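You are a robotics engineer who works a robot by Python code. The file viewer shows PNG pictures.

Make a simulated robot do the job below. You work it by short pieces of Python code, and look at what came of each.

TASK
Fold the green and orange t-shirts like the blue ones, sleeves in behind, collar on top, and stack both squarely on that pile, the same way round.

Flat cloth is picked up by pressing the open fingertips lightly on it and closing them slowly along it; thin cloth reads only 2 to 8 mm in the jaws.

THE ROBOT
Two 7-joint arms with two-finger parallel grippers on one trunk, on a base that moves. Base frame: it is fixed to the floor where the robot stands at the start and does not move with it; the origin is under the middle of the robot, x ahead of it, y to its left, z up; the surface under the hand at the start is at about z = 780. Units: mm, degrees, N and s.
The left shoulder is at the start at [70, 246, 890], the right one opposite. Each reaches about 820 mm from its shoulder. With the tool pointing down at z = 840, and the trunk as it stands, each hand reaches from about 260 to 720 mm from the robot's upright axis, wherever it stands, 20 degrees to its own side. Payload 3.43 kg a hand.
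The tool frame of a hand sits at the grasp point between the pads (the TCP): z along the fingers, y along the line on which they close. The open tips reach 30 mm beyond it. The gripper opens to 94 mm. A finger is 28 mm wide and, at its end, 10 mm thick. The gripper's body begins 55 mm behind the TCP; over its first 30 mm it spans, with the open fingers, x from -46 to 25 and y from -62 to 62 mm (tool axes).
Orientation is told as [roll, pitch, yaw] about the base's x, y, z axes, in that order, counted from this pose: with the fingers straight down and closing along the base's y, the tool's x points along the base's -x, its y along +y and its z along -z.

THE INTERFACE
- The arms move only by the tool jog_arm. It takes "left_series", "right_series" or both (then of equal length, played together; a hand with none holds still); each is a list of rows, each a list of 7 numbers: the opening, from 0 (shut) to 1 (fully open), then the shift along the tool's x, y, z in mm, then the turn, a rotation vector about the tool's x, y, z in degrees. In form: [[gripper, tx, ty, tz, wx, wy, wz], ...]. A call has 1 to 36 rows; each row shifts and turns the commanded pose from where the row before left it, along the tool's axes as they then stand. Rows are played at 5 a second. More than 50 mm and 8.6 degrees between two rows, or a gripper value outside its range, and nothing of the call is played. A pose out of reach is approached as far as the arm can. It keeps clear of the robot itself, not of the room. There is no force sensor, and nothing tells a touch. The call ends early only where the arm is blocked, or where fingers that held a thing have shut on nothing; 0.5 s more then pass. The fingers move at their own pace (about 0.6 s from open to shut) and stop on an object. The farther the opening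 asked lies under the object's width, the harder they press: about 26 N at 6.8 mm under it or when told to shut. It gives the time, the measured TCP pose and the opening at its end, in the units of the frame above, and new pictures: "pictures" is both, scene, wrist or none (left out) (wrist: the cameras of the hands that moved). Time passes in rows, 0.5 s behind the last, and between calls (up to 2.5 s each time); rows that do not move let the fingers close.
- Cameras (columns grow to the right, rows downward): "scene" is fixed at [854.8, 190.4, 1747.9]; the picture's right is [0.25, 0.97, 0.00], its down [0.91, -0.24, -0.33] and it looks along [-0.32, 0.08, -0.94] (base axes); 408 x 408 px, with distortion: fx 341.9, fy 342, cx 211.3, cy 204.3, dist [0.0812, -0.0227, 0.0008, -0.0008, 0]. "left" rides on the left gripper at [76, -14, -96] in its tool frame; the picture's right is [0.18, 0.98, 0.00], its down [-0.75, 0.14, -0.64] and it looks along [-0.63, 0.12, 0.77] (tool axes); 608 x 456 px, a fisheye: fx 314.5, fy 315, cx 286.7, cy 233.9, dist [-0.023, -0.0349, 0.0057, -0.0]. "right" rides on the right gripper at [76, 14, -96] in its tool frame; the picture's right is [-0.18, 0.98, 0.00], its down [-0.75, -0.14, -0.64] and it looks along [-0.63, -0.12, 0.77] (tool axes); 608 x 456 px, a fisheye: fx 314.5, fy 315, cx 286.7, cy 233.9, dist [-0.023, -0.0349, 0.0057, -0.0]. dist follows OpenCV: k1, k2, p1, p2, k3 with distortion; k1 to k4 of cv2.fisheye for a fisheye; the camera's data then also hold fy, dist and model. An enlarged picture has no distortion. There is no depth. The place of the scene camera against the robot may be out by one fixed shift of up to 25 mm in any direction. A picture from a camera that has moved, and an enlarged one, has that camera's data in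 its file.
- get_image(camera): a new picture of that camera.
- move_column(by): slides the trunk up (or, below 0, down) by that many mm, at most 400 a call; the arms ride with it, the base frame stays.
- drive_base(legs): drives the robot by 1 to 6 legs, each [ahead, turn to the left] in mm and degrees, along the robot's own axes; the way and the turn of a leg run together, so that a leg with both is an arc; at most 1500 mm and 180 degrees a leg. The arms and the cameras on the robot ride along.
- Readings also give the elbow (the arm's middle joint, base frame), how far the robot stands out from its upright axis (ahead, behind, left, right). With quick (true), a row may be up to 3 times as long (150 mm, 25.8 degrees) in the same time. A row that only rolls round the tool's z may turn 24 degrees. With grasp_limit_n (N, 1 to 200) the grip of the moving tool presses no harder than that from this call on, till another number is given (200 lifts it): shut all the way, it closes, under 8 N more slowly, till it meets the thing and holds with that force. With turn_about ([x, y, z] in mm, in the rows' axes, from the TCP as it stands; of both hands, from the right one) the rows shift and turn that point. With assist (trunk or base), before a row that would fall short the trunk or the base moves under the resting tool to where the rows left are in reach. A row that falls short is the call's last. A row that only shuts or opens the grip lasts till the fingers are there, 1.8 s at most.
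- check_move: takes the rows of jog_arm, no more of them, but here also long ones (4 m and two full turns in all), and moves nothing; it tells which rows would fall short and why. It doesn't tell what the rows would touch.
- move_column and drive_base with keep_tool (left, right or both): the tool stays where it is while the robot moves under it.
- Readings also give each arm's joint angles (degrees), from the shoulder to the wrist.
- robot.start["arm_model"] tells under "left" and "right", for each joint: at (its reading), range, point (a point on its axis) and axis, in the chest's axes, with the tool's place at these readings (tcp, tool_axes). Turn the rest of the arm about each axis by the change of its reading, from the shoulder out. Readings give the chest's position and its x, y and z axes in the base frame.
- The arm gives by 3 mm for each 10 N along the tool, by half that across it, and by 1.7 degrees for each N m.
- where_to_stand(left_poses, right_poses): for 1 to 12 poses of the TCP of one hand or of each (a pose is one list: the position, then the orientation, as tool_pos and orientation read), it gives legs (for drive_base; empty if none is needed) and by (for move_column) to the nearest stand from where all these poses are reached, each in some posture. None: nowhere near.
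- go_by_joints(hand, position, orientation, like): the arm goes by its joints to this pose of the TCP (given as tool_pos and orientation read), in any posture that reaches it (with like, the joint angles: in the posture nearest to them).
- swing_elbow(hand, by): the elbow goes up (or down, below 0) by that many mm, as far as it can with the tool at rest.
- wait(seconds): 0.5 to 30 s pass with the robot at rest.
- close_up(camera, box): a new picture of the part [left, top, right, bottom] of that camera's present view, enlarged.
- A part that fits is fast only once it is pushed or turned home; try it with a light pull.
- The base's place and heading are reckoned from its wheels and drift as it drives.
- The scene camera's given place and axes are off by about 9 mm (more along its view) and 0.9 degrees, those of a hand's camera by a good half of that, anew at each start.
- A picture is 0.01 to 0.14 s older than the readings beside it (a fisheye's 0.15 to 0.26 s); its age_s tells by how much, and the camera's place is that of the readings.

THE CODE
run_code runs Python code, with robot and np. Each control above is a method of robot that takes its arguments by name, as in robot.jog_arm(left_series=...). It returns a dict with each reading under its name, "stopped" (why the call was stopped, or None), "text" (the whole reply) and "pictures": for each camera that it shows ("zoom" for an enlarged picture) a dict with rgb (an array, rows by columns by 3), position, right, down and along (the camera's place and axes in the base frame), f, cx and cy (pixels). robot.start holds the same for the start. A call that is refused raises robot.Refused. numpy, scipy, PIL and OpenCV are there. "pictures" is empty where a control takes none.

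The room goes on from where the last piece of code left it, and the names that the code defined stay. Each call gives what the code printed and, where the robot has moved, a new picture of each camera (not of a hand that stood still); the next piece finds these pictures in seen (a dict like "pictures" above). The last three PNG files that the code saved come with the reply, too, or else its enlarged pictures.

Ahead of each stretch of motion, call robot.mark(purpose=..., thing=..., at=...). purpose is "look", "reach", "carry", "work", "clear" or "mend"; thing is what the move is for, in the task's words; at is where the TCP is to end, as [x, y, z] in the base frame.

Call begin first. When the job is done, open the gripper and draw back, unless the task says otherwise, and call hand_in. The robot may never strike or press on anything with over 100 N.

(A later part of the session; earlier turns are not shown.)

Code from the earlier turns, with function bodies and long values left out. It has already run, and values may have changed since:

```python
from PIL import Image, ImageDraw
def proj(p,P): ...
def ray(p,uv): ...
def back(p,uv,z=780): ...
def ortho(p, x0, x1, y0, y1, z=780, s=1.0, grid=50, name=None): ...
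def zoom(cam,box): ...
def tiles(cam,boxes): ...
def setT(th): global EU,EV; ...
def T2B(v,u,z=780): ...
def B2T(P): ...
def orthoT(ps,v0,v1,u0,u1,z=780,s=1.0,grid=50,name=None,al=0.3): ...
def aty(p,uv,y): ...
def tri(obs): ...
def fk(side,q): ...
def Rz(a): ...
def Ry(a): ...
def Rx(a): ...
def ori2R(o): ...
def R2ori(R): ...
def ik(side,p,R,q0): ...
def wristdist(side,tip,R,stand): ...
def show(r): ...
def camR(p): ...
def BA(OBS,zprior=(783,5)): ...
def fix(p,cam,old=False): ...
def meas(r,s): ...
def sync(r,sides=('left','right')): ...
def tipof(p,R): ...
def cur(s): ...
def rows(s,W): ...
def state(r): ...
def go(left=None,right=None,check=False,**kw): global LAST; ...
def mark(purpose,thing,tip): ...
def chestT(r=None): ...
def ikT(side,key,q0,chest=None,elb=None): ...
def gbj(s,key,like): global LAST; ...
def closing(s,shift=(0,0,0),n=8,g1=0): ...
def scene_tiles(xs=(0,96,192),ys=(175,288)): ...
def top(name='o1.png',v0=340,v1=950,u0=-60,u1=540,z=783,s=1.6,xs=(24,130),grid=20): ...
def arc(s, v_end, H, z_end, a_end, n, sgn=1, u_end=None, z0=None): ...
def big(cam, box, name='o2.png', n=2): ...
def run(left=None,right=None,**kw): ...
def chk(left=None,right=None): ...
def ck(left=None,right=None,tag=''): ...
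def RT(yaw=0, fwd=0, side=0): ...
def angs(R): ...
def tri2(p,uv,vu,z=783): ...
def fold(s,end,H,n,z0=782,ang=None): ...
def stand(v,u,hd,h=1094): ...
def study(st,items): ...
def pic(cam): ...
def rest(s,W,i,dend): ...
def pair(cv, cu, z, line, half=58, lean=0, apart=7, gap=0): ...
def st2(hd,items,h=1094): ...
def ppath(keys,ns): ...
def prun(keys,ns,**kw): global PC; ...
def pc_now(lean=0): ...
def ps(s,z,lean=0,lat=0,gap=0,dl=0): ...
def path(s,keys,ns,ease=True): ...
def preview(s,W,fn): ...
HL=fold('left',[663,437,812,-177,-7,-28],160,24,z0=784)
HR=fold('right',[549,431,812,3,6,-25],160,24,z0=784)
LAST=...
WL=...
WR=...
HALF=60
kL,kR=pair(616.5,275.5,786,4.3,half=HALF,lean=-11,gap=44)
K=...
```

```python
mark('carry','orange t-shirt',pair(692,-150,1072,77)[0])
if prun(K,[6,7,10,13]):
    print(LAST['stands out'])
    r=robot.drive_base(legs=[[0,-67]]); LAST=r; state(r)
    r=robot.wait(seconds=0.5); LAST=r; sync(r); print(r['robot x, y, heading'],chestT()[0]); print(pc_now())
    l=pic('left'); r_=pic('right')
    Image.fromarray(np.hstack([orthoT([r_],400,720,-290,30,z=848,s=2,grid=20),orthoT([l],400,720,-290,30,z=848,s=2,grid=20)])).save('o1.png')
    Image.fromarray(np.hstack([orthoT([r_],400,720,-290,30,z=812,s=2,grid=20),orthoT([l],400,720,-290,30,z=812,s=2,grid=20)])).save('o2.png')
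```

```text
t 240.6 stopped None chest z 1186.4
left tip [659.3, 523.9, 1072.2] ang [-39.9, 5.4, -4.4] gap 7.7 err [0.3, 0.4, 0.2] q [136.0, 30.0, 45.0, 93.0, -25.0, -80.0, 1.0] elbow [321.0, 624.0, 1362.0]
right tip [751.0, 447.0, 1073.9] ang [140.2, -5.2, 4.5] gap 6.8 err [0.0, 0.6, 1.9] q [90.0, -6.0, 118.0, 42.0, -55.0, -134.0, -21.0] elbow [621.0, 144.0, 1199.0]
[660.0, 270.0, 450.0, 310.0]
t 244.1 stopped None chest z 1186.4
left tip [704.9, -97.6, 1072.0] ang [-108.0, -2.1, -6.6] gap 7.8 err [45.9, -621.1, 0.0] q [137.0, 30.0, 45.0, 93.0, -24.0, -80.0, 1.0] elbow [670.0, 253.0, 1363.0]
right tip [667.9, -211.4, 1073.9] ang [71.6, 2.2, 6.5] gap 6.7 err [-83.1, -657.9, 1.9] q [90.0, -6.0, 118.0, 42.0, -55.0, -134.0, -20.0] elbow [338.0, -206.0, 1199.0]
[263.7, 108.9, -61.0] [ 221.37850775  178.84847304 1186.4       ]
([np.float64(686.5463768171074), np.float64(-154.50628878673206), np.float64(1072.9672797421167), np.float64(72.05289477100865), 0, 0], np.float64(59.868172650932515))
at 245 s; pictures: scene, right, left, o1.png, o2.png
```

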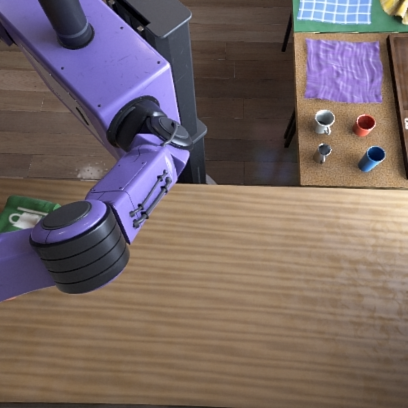

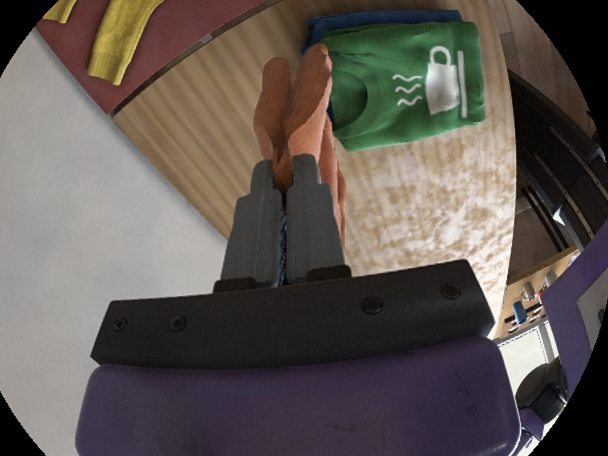

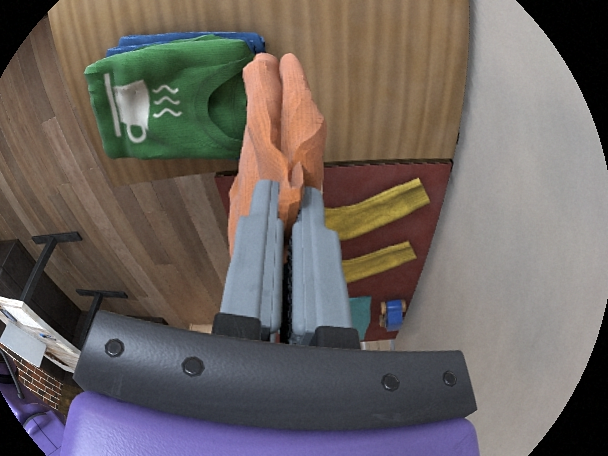

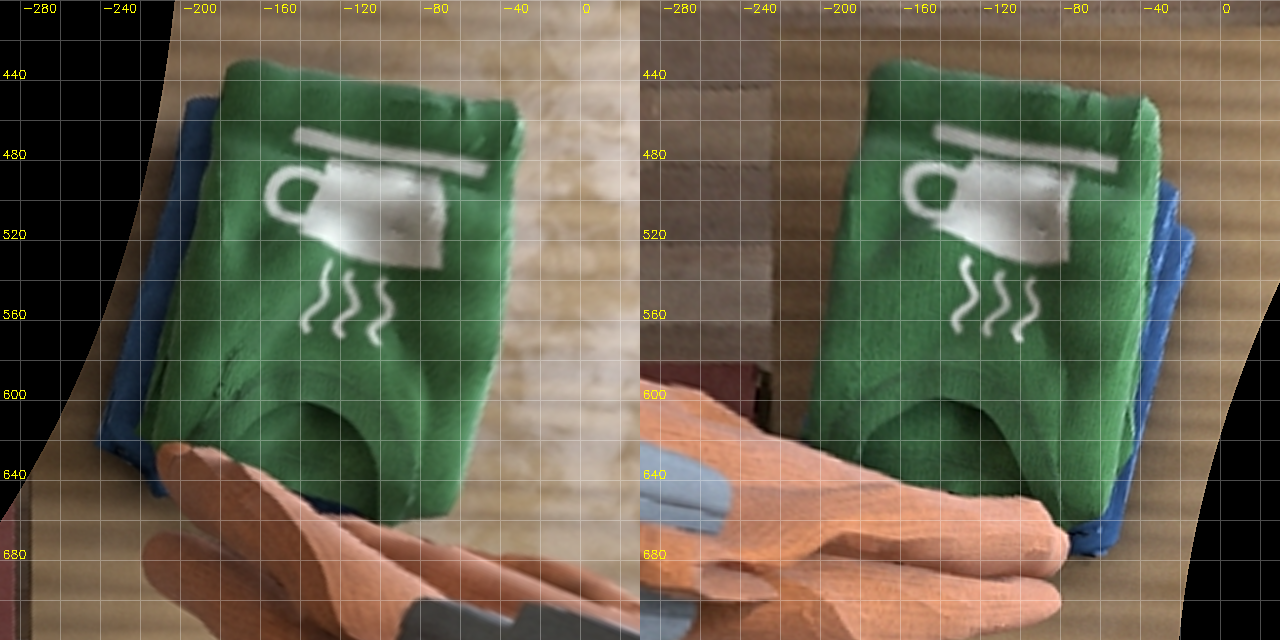

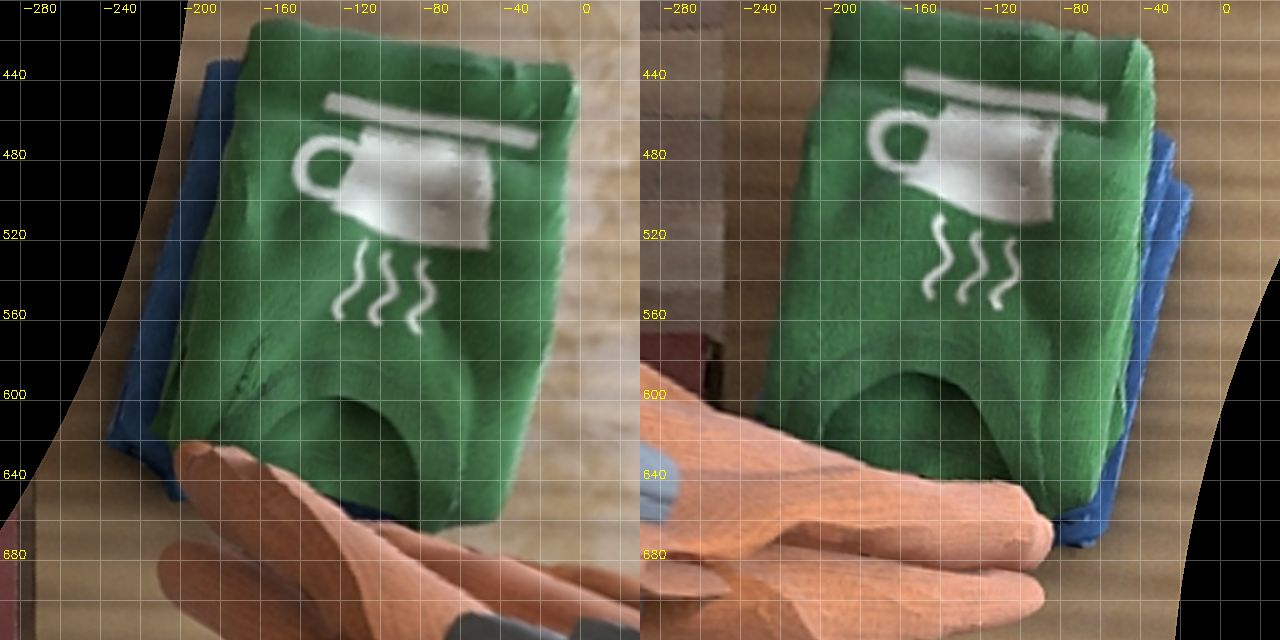

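```python
PC=pc_now()[0]; PO=np.array([446,-104.]); PH=-12
K=[ps(243,1046),ps(195,1030,8),ps(150,1004,14)]
mark('carry','orange t-shirt',pair(*ps(27,870)[:4])[0])
if ck(*ppath(K+[ps(100,979,18),ps(62,937,22),ps(40,903,25),ps(27,870,27)],[4,4,4,4,4,3,4])):
    prun(K,[4,4,4]); big('left',[100,0,500,330],'o1.png'); big('right',[100,0,500,330],'o2.png'); a=zoom('scene',[0,215,90,305]); Image.fromarray(a['rgb']).save('o3.png')
```

```text
every row is in reach
t 247.6 stopped None chest z 1186.4
left tip [604.9, -77.0, 1004.3] ang [-100.2, 12.3, -9.7] gap 7.7 err [-0.3, -0.5, 0.3] q [148.0, 16.0, 39.0, 121.0, -49.0, -53.0, 31.0] elbow [608.0, 226.0, 1415.0]
right tip [579.4, -194.3, 1004.8] ang [76.7, 15.2, 3.5] gap 6.7 err [-0.9, -0.4, 0.8] q [68.0, 23.0, 120.0, 98.0, -70.0, -120.0, -16.0] elbow [220.0, -293.0, 1098.0]
at 248 s; pictures: scene, right, left, o1.png, o2.png, o3.png
```

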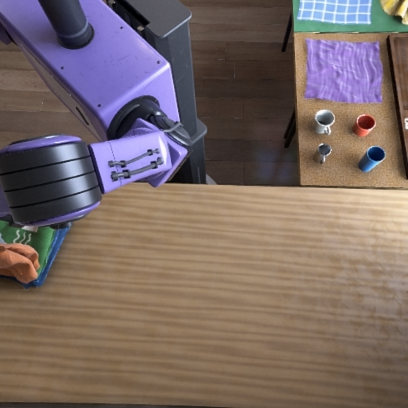

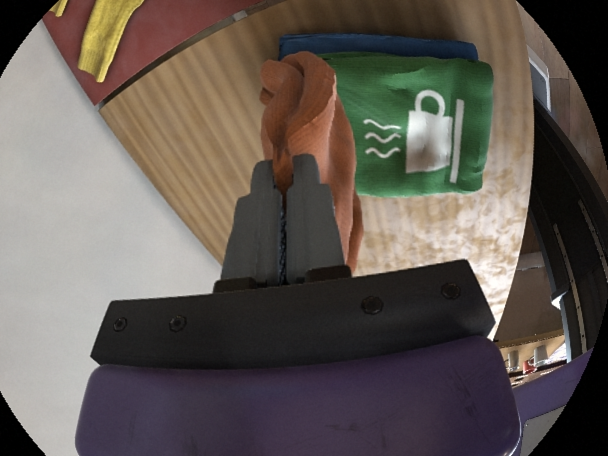

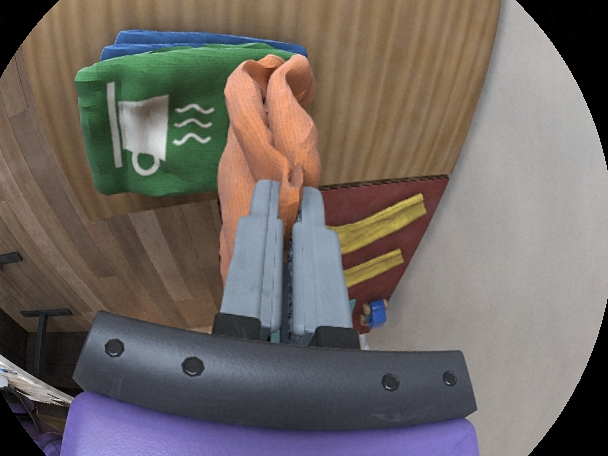

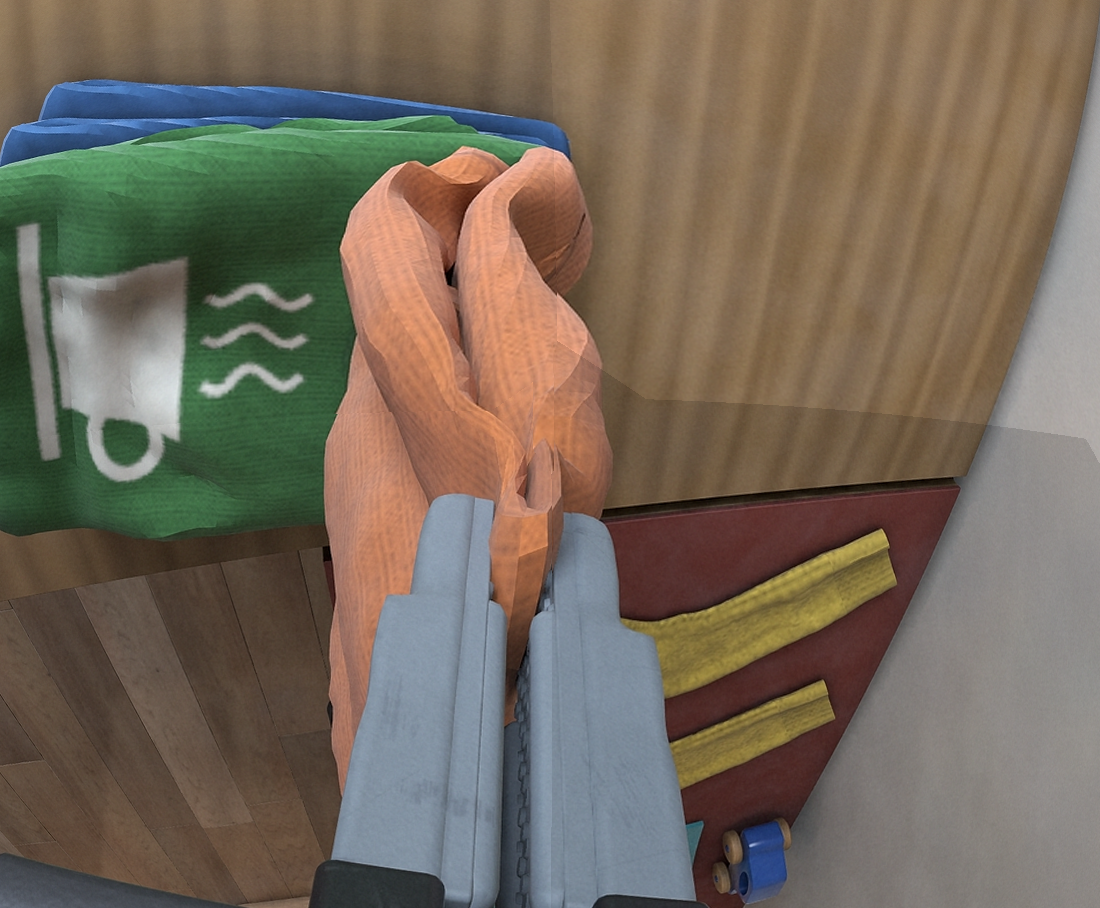

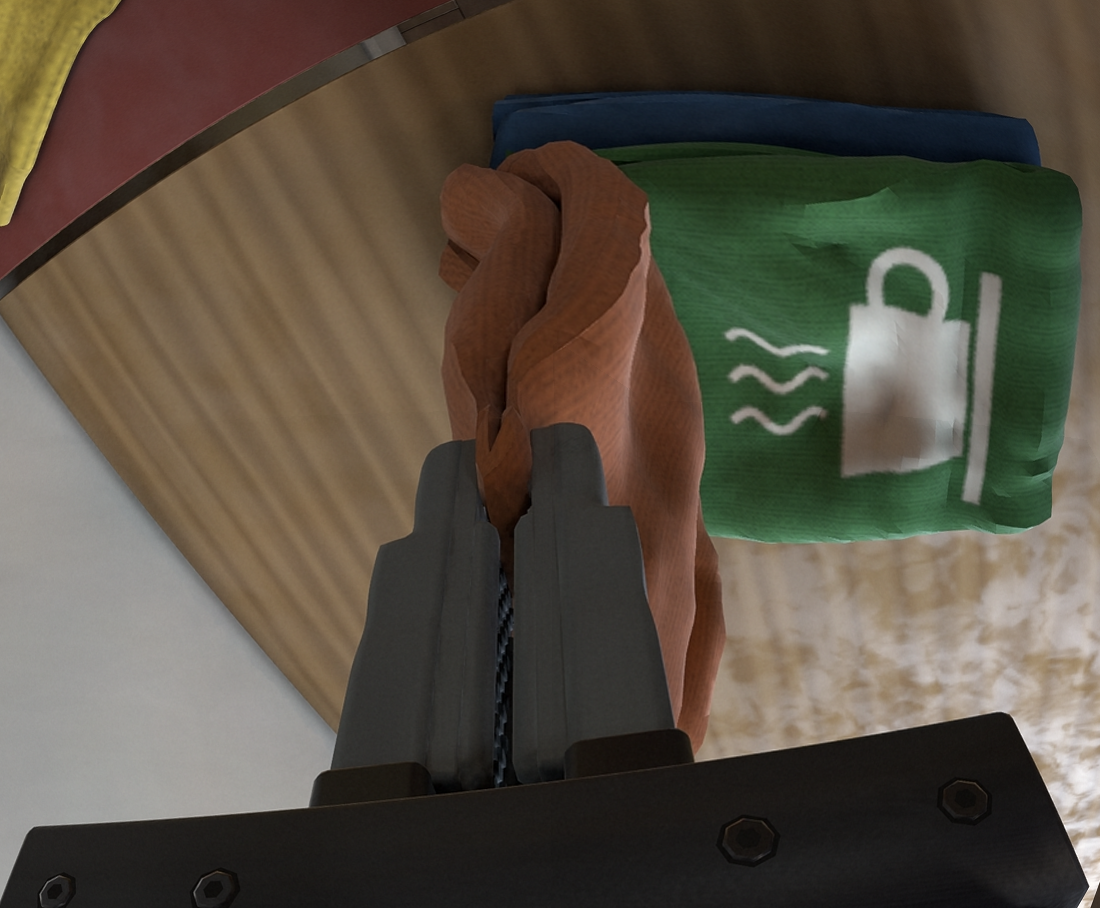

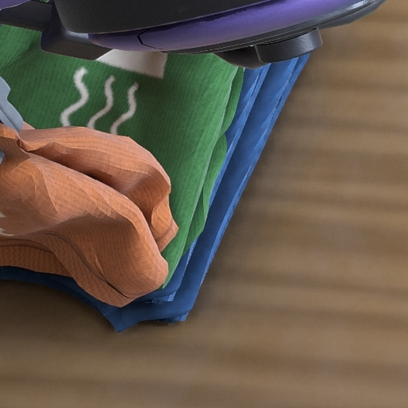

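```python
prun([ps(104,979,18),ps(68,937,22)],[4,4]); a=zoom('scene',[0,200,100,300]); big('left',[130,20,530,350],'o1.png'); big('right',[60,0,460,330],'o2.png'); Image.fromarray(a['rgb']).save('o3.png')
```

```text
t 251.1 stopped None chest z 1186.8
left tip [524.6, -60.9, 937.4] ang [-98.9, 20.5, -11.1] gap 7.7 err [-0.4, -1.5, 0.4] q [151.0, -9.0, 43.0, 129.0, -65.0, -39.0, 63.0] elbow [510.0, 148.0, 1425.0]
right tip [499.8, -176.5, 937.3] ang [76.3, 23.0, 2.0] gap 6.7 err [-0.2, 0.3, 0.3] q [49.0, 40.0, 123.0, 124.0, -89.0, -106.0, -19.0] elbow [113.0, -297.0, 1043.0]
at 251 s; pictures: scene, right, left, o1.png, o2.png, o3.png
```

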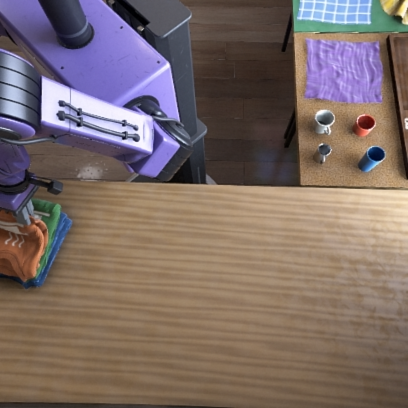

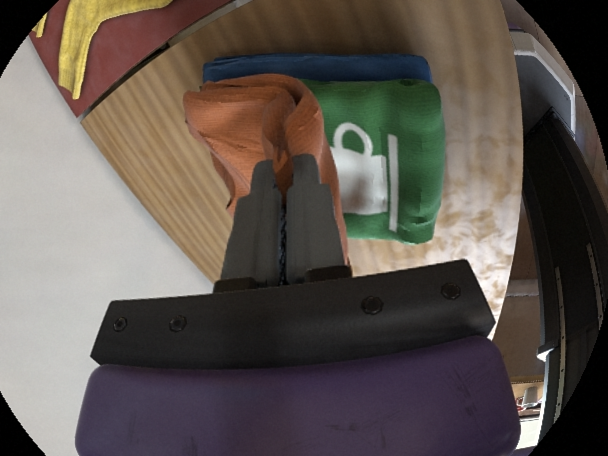

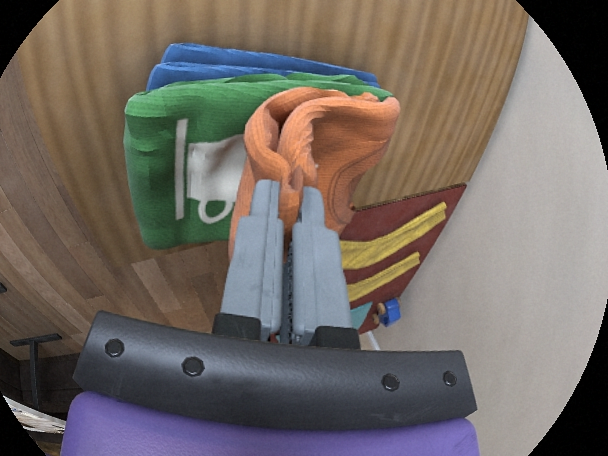

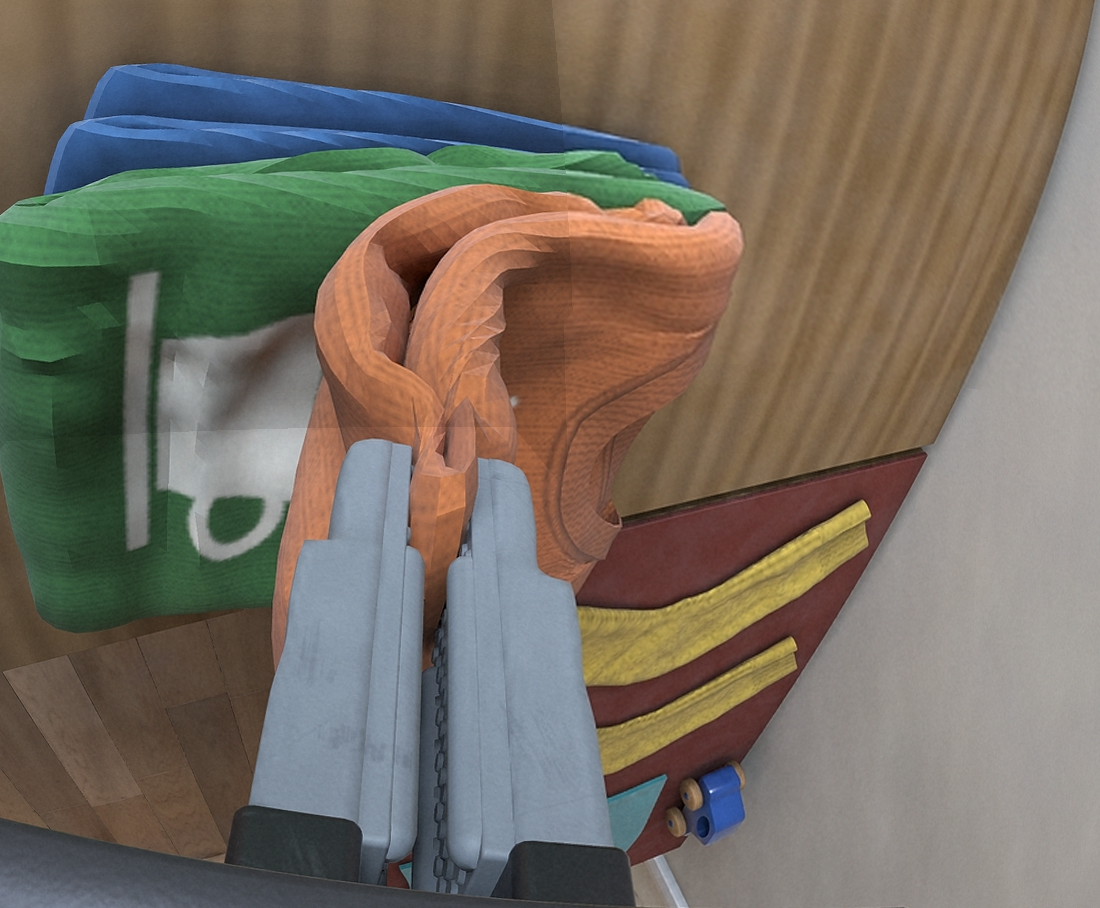

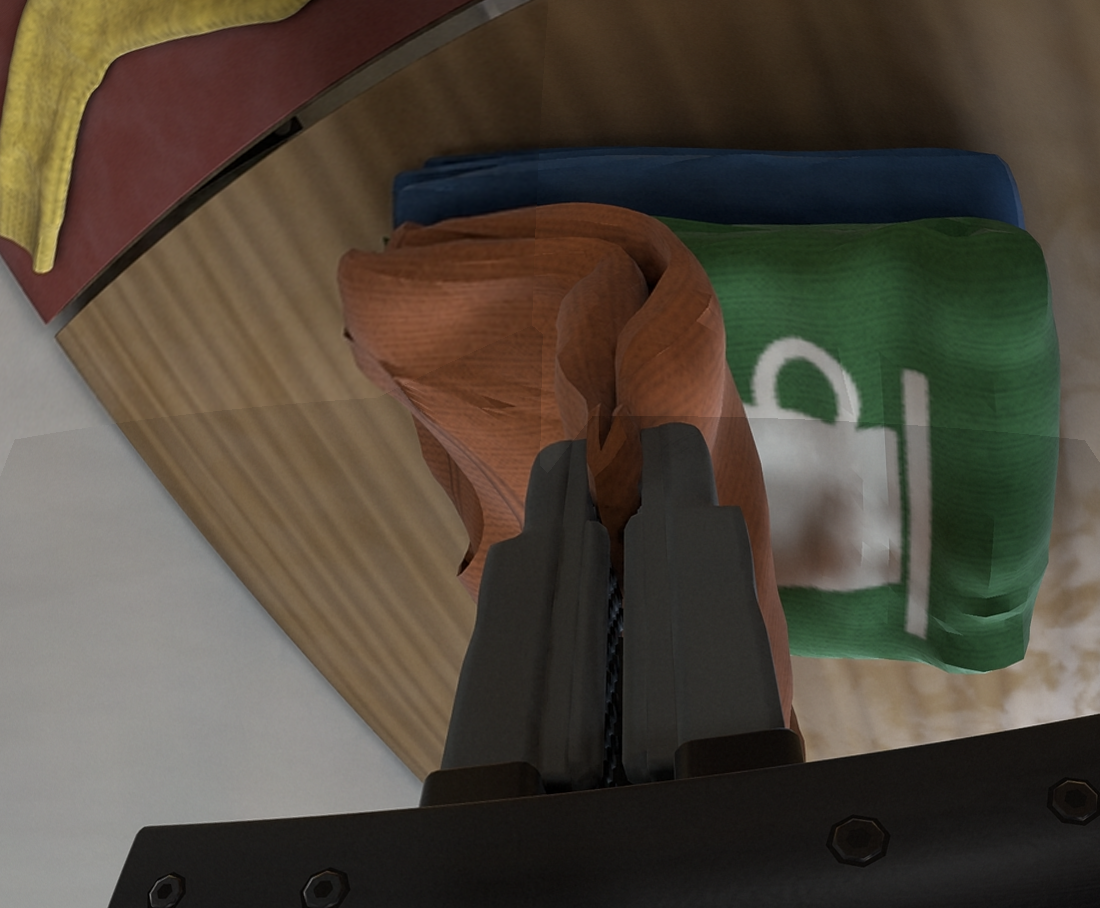

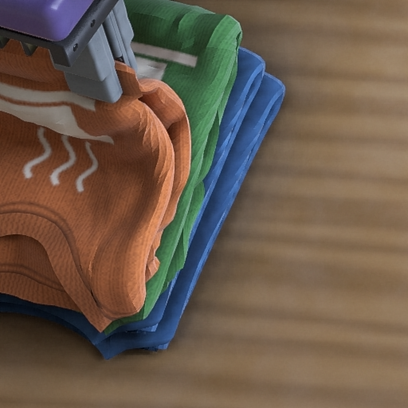

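```python
prun([ps(42,904,25,lat=2),ps(24,869,27,lat=3)],[3,4]); a=zoom('scene',[0,190,100,290]); Image.fromarray(a['rgb']).save('o3.png')
```

```text
t 253.8 stopped None chest z 1186.4
left tip [481.8, -48.2, 869.1] ang [-97.9, 25.2, -11.6] gap 7.6 err [-0.7, -0.9, 0.1] q [121.0, -5.0, 52.0, 127.0, -84.0, -74.0, 96.0] elbow [592.0, 88.0, 1316.0]
right tip [457.2, -164.7, 869.6] ang [76.4, 27.9, 0.6] gap 6.7 err [-0.4, 0.0, 0.6] q [34.0, 50.0, 122.0, 132.0, -110.0, -88.0, -26.0] elbow [41.0, -280.0, 1023.0]
at 254 s; pictures: scene, right, left, o3.png
```

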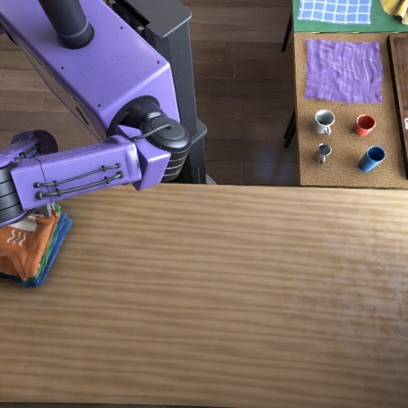

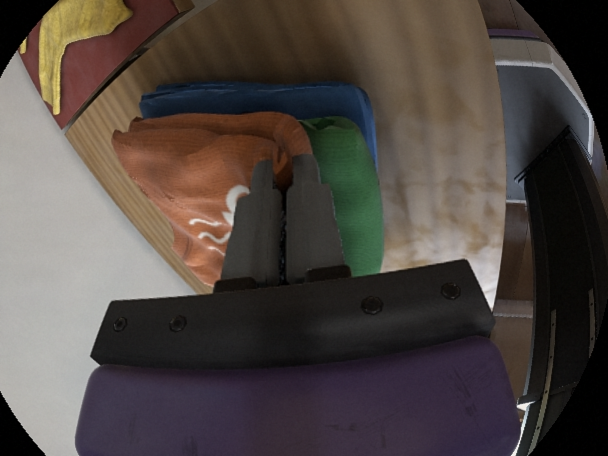

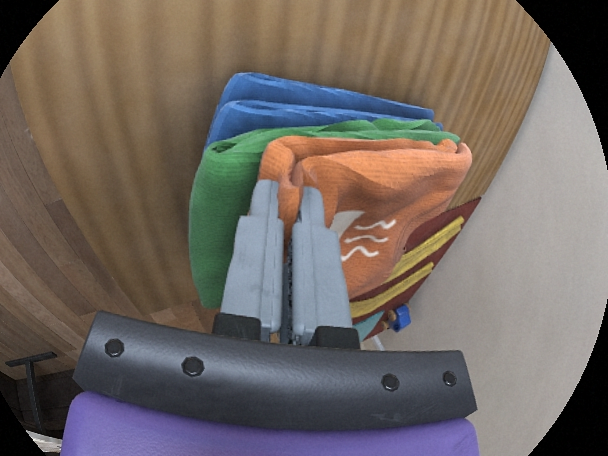

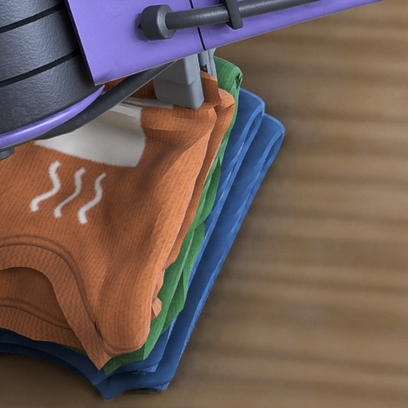

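```python
K=[ps(21,873,27,lat=3,gap=26),ps(8,888,22,lat=3,gap=32),ps(20,1000,3,lat=3,gap=50)]
mark('clear','orange t-shirt',pair(*K[-1][:4])[0])
if prun(K,[3,3,6]):
    l=pic('left'); r_=pic('right')
    Image.fromarray(np.hstack([orthoT([r_],400,720,-290,30,z=872,s=2,grid=20),orthoT([l],400,720,-290,30,z=872,s=2,grid=20)])).save('o1.png')
    big('left',[180,10,500,260],'o2.png'); big('right',[80,10,400,260],'o3.png')
```

```text
t 262.4 stopped None chest z 1185.8
left tip [478.7, -47.5, 999.3] ang [-101.8, 1.7, -7.6] gap 50.4 err [-0.0, -0.9, -0.7] q [126.0, 27.0, 67.0, 129.0, -53.0, -74.0, 58.0] elbow [678.0, 218.0, 1337.0]
right tip [453.5, -164.1, 1000.1] ang [77.7, 4.5, 6.2] gap 50.4 err [-0.2, -0.2, 0.1] q [70.0, 39.0, 116.0, 119.0, -50.0, -127.0, -2.0] elbow [147.0, -323.0, 1115.0]
at 262 s; pictures: scene, right, left, o1.png, o2.png, o3.png
```

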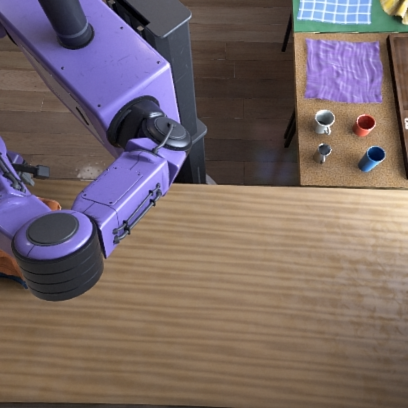

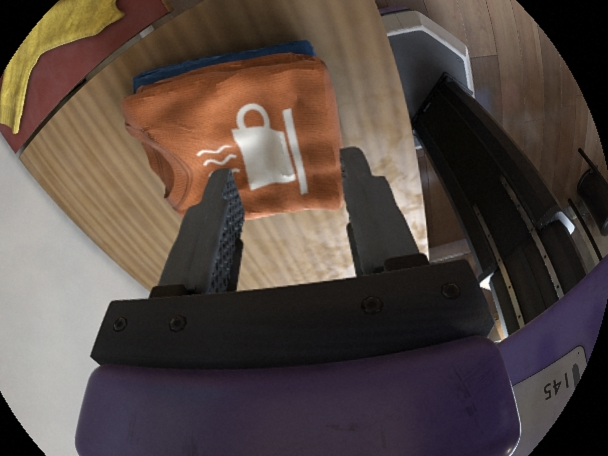

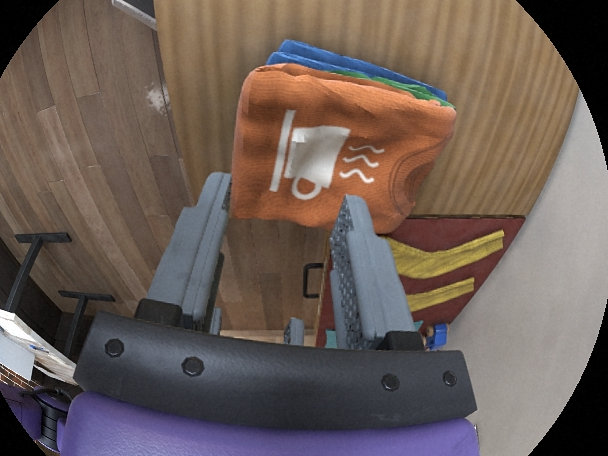

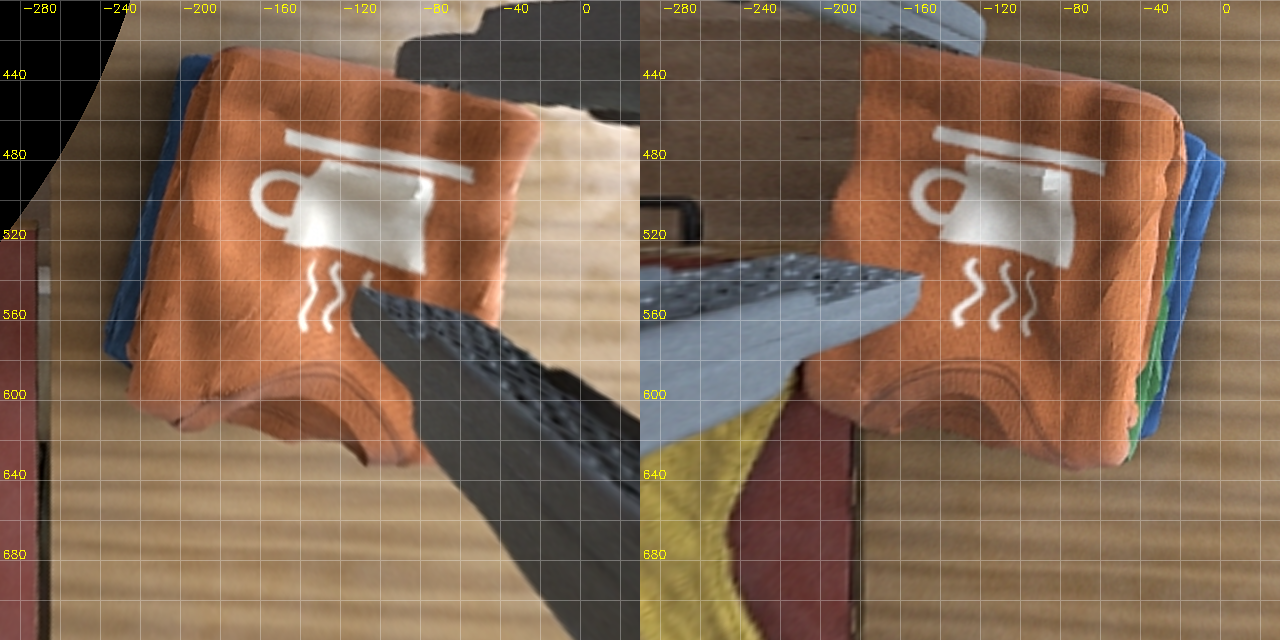

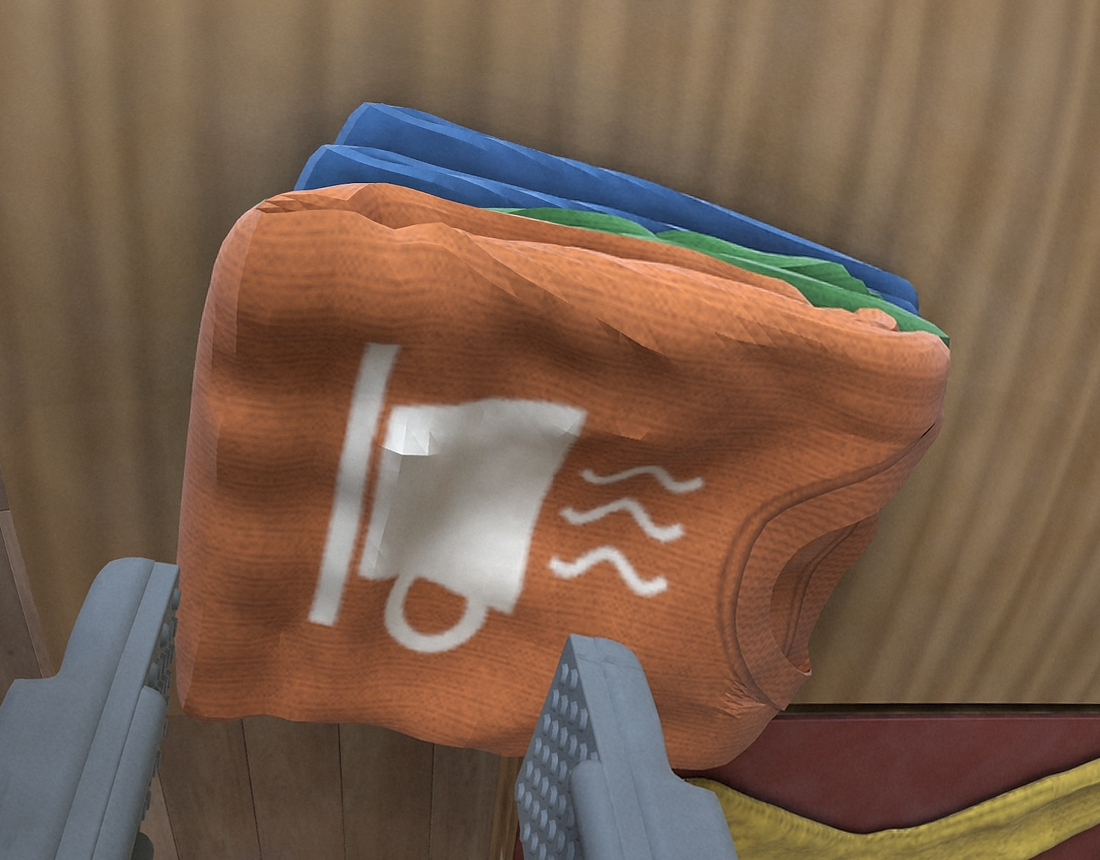

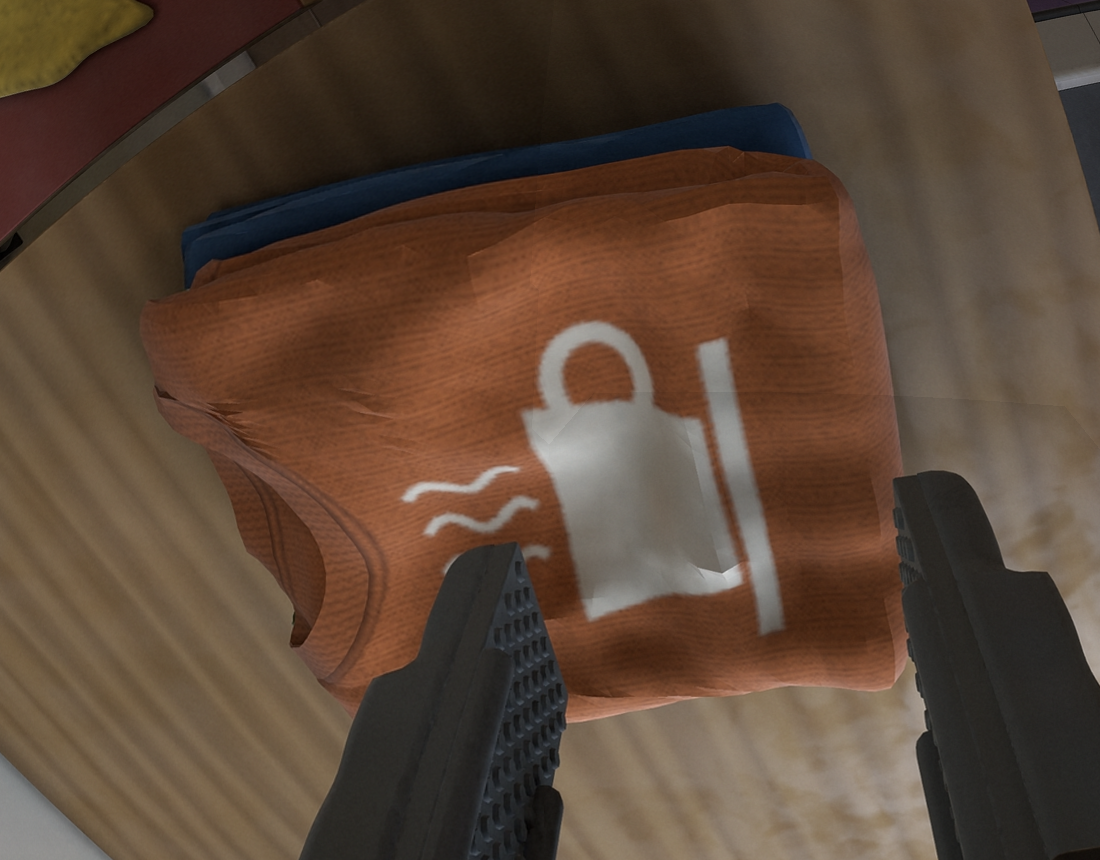

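```python
def L_(x,y): return (180+x/3.4375,10+y/3.4375)
def R_(x,y): return (80+x/3.4375,10+y/3.4375)
e=np.array([np.cos(np.radians(-13)),np.sin(np.radians(-13))]); n=np.array([-e[1],e[0]])
for nm,a,b in [('collar tip R',L_(810,678),R_(157,390)),('collar tip L',L_(938,425),R_(292,645)),('saucer L',L_(383,345),R_(772,631)),('saucer R',L_(323,623),R_(712,341)),('near L',L_(250,210),R_(897,686)),('near R',L_(183,712),R_(830,172)),('neck',L_(722,610),R_(385,565))]:
    X,er=tri([(l,a),(r_,b)]); X=B2T(X); d=X[:2]-[446,-104]; print(nm,X.round(1),'along',round(d@e,1),'across',round(d@n,1),er)
print('blue near R',B2T(back(r_,[R_(790,110)],810)).round(),'blue near L',B2T(back(l,[L_(322,147)],810)).round())
```

```text
collar tip R [ 637.7 -197.2  840.2] along 207.8 across -47.7 [0.4, 0.4]
collar tip L [656.3 -89.5 842.4] along 201.7 across 61.4 [1.1, 1.1]
saucer L [485.3 -56.6 876.6] along 27.6 across 55.0 [0.8, 0.8]
saucer R [ 467.3 -145.9  869.7] along 30.2 across -36.0 [0.4, 0.4]
near L [457.1 -21.7 876.1] along -7.7 across 82.7 [0.9, 0.9]
near R [ 423.6 -178.2  871.1] along -5.1 across -77.4 [1.1, 1.1]
neck [ 574.7 -127.7  887. ] along 130.8 across 5.9 [1.2, 1.2]
blue near R [[ 431. -183.  810.]] blue near L [[471. -24. 810.]]
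at 262 s; pictures: none, as the robot has not moved
```

```python
mark('clear','stacked t-shirts',[365,-5,1000])
r=robot.drive_base(legs=[[-140,0]]); LAST=r; sync(r); state(r)
a=zoom('scene',[0,185,110,295]); Image.fromarray(a['rgb']).resize((816,816),Image.BICUBIC).save('o1.png')
big('left',[300,60,560,280],'o2.png'); big('right',[20,20,280,240],'o3.png')
```

```text
t 263.8 stopped None chest z 1185.7
left tip [386.8, 45.9, 998.2] ang [-101.8, 1.5, -7.5] gap 50.4 err [0.0, 0.0, 0.0] q [126.0, 27.0, 67.0, 129.0, -53.0, -74.0, 58.0] elbow [584.0, 314.0, 1337.0]
right tip [361.0, -71.1, 998.6] ang [77.7, 4.3, 6.2] gap 50.4 err [0.0, 0.0, 0.0] q [70.0, 39.0, 116.0, 119.0, -50.0, -127.0, -2.0] elbow [52.0, -228.0, 1115.0]
at 264 s; pictures: scene, right, left, o1.png, o2.png, o3.png
```

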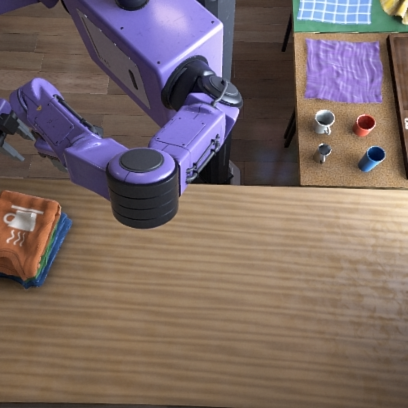

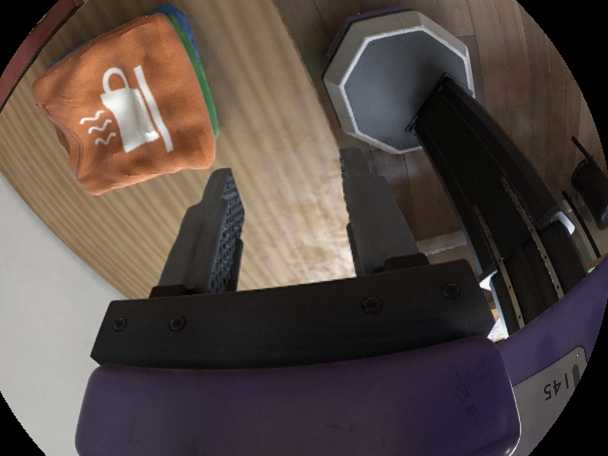

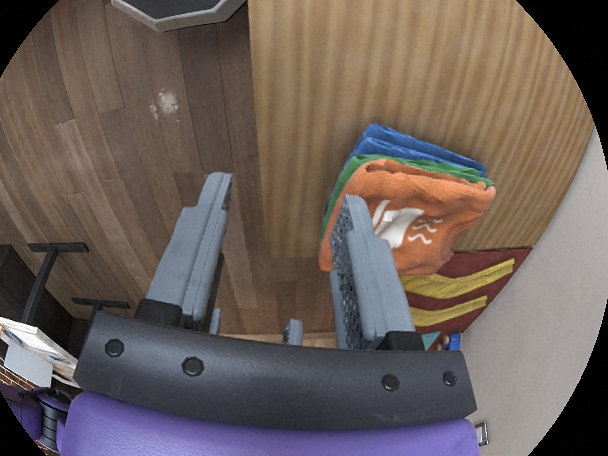

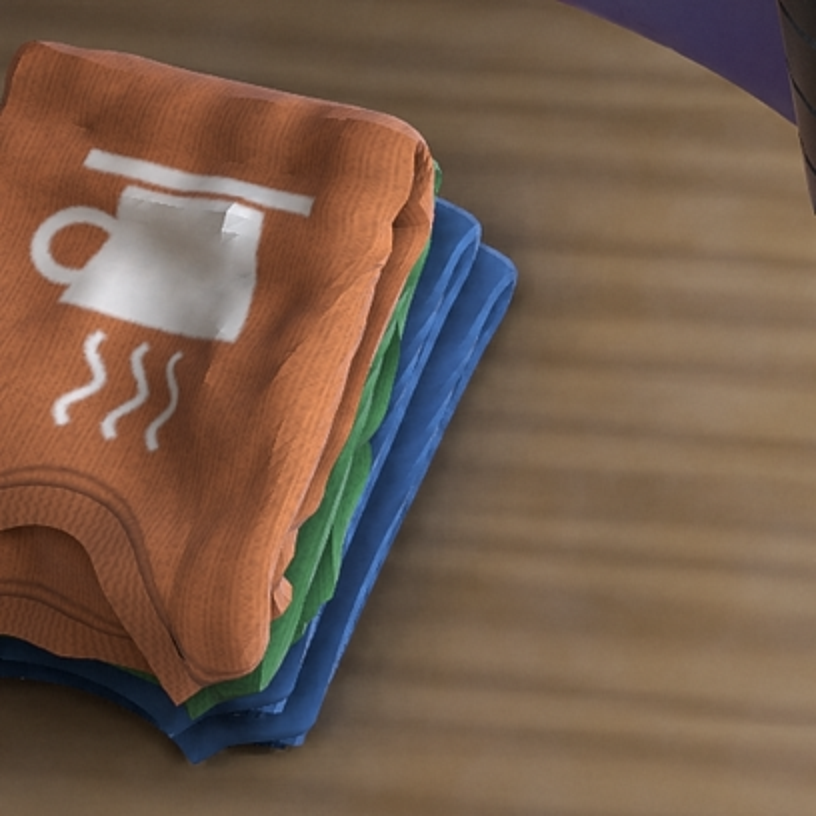

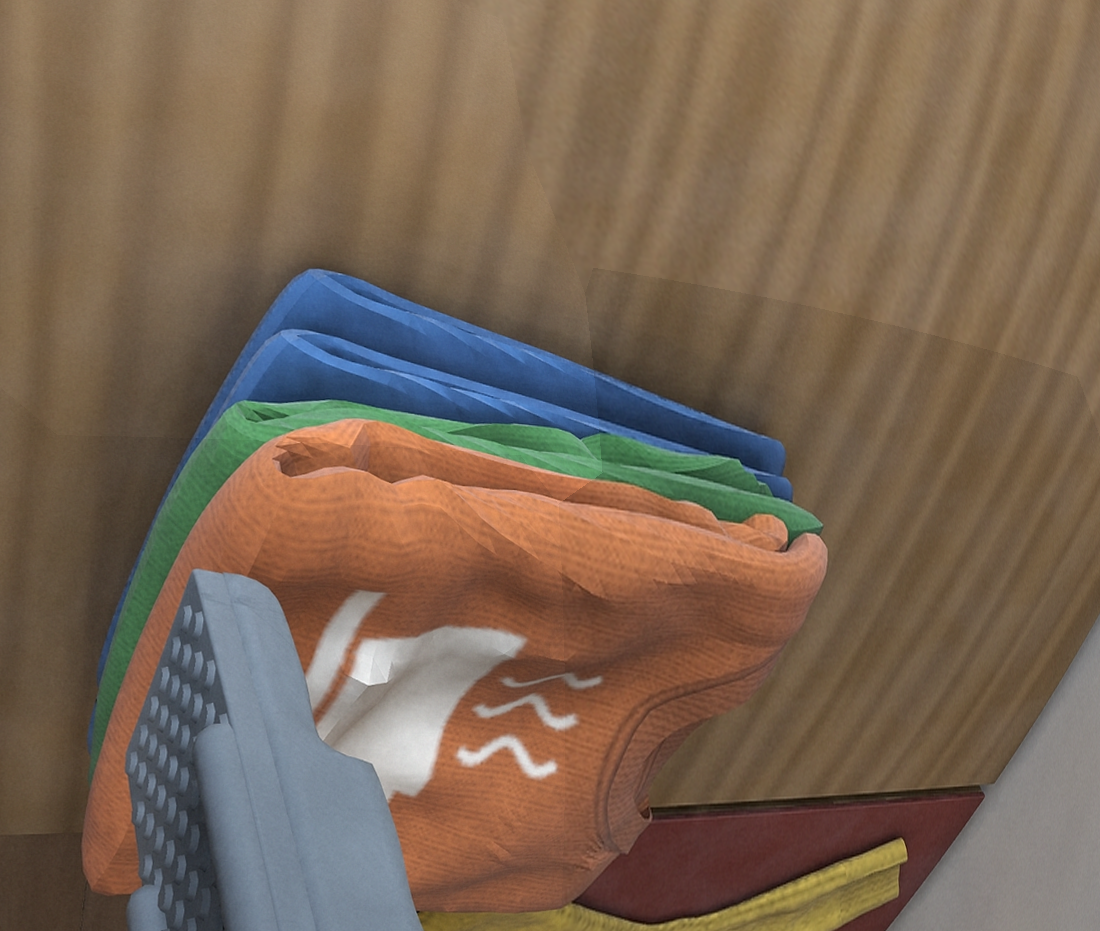

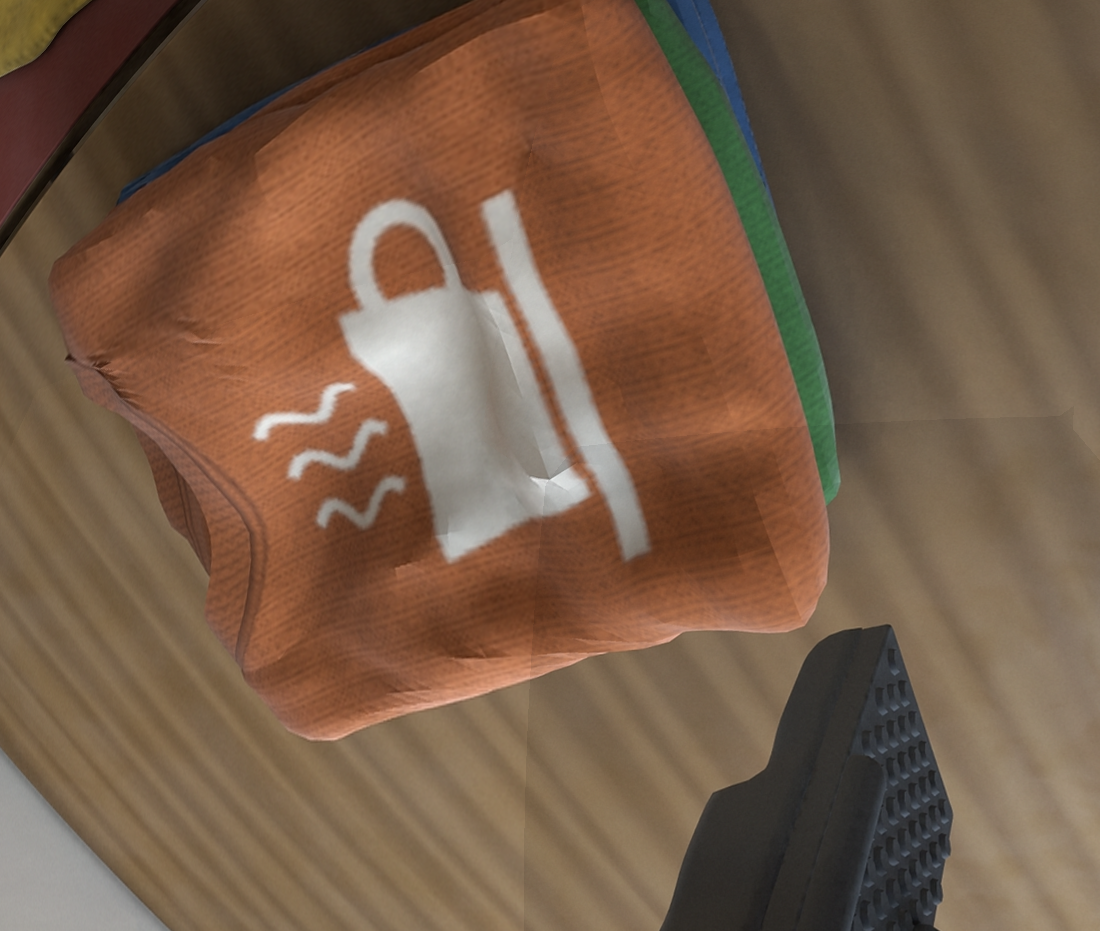

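Request:
hand_in()

```text
Handed in.
```

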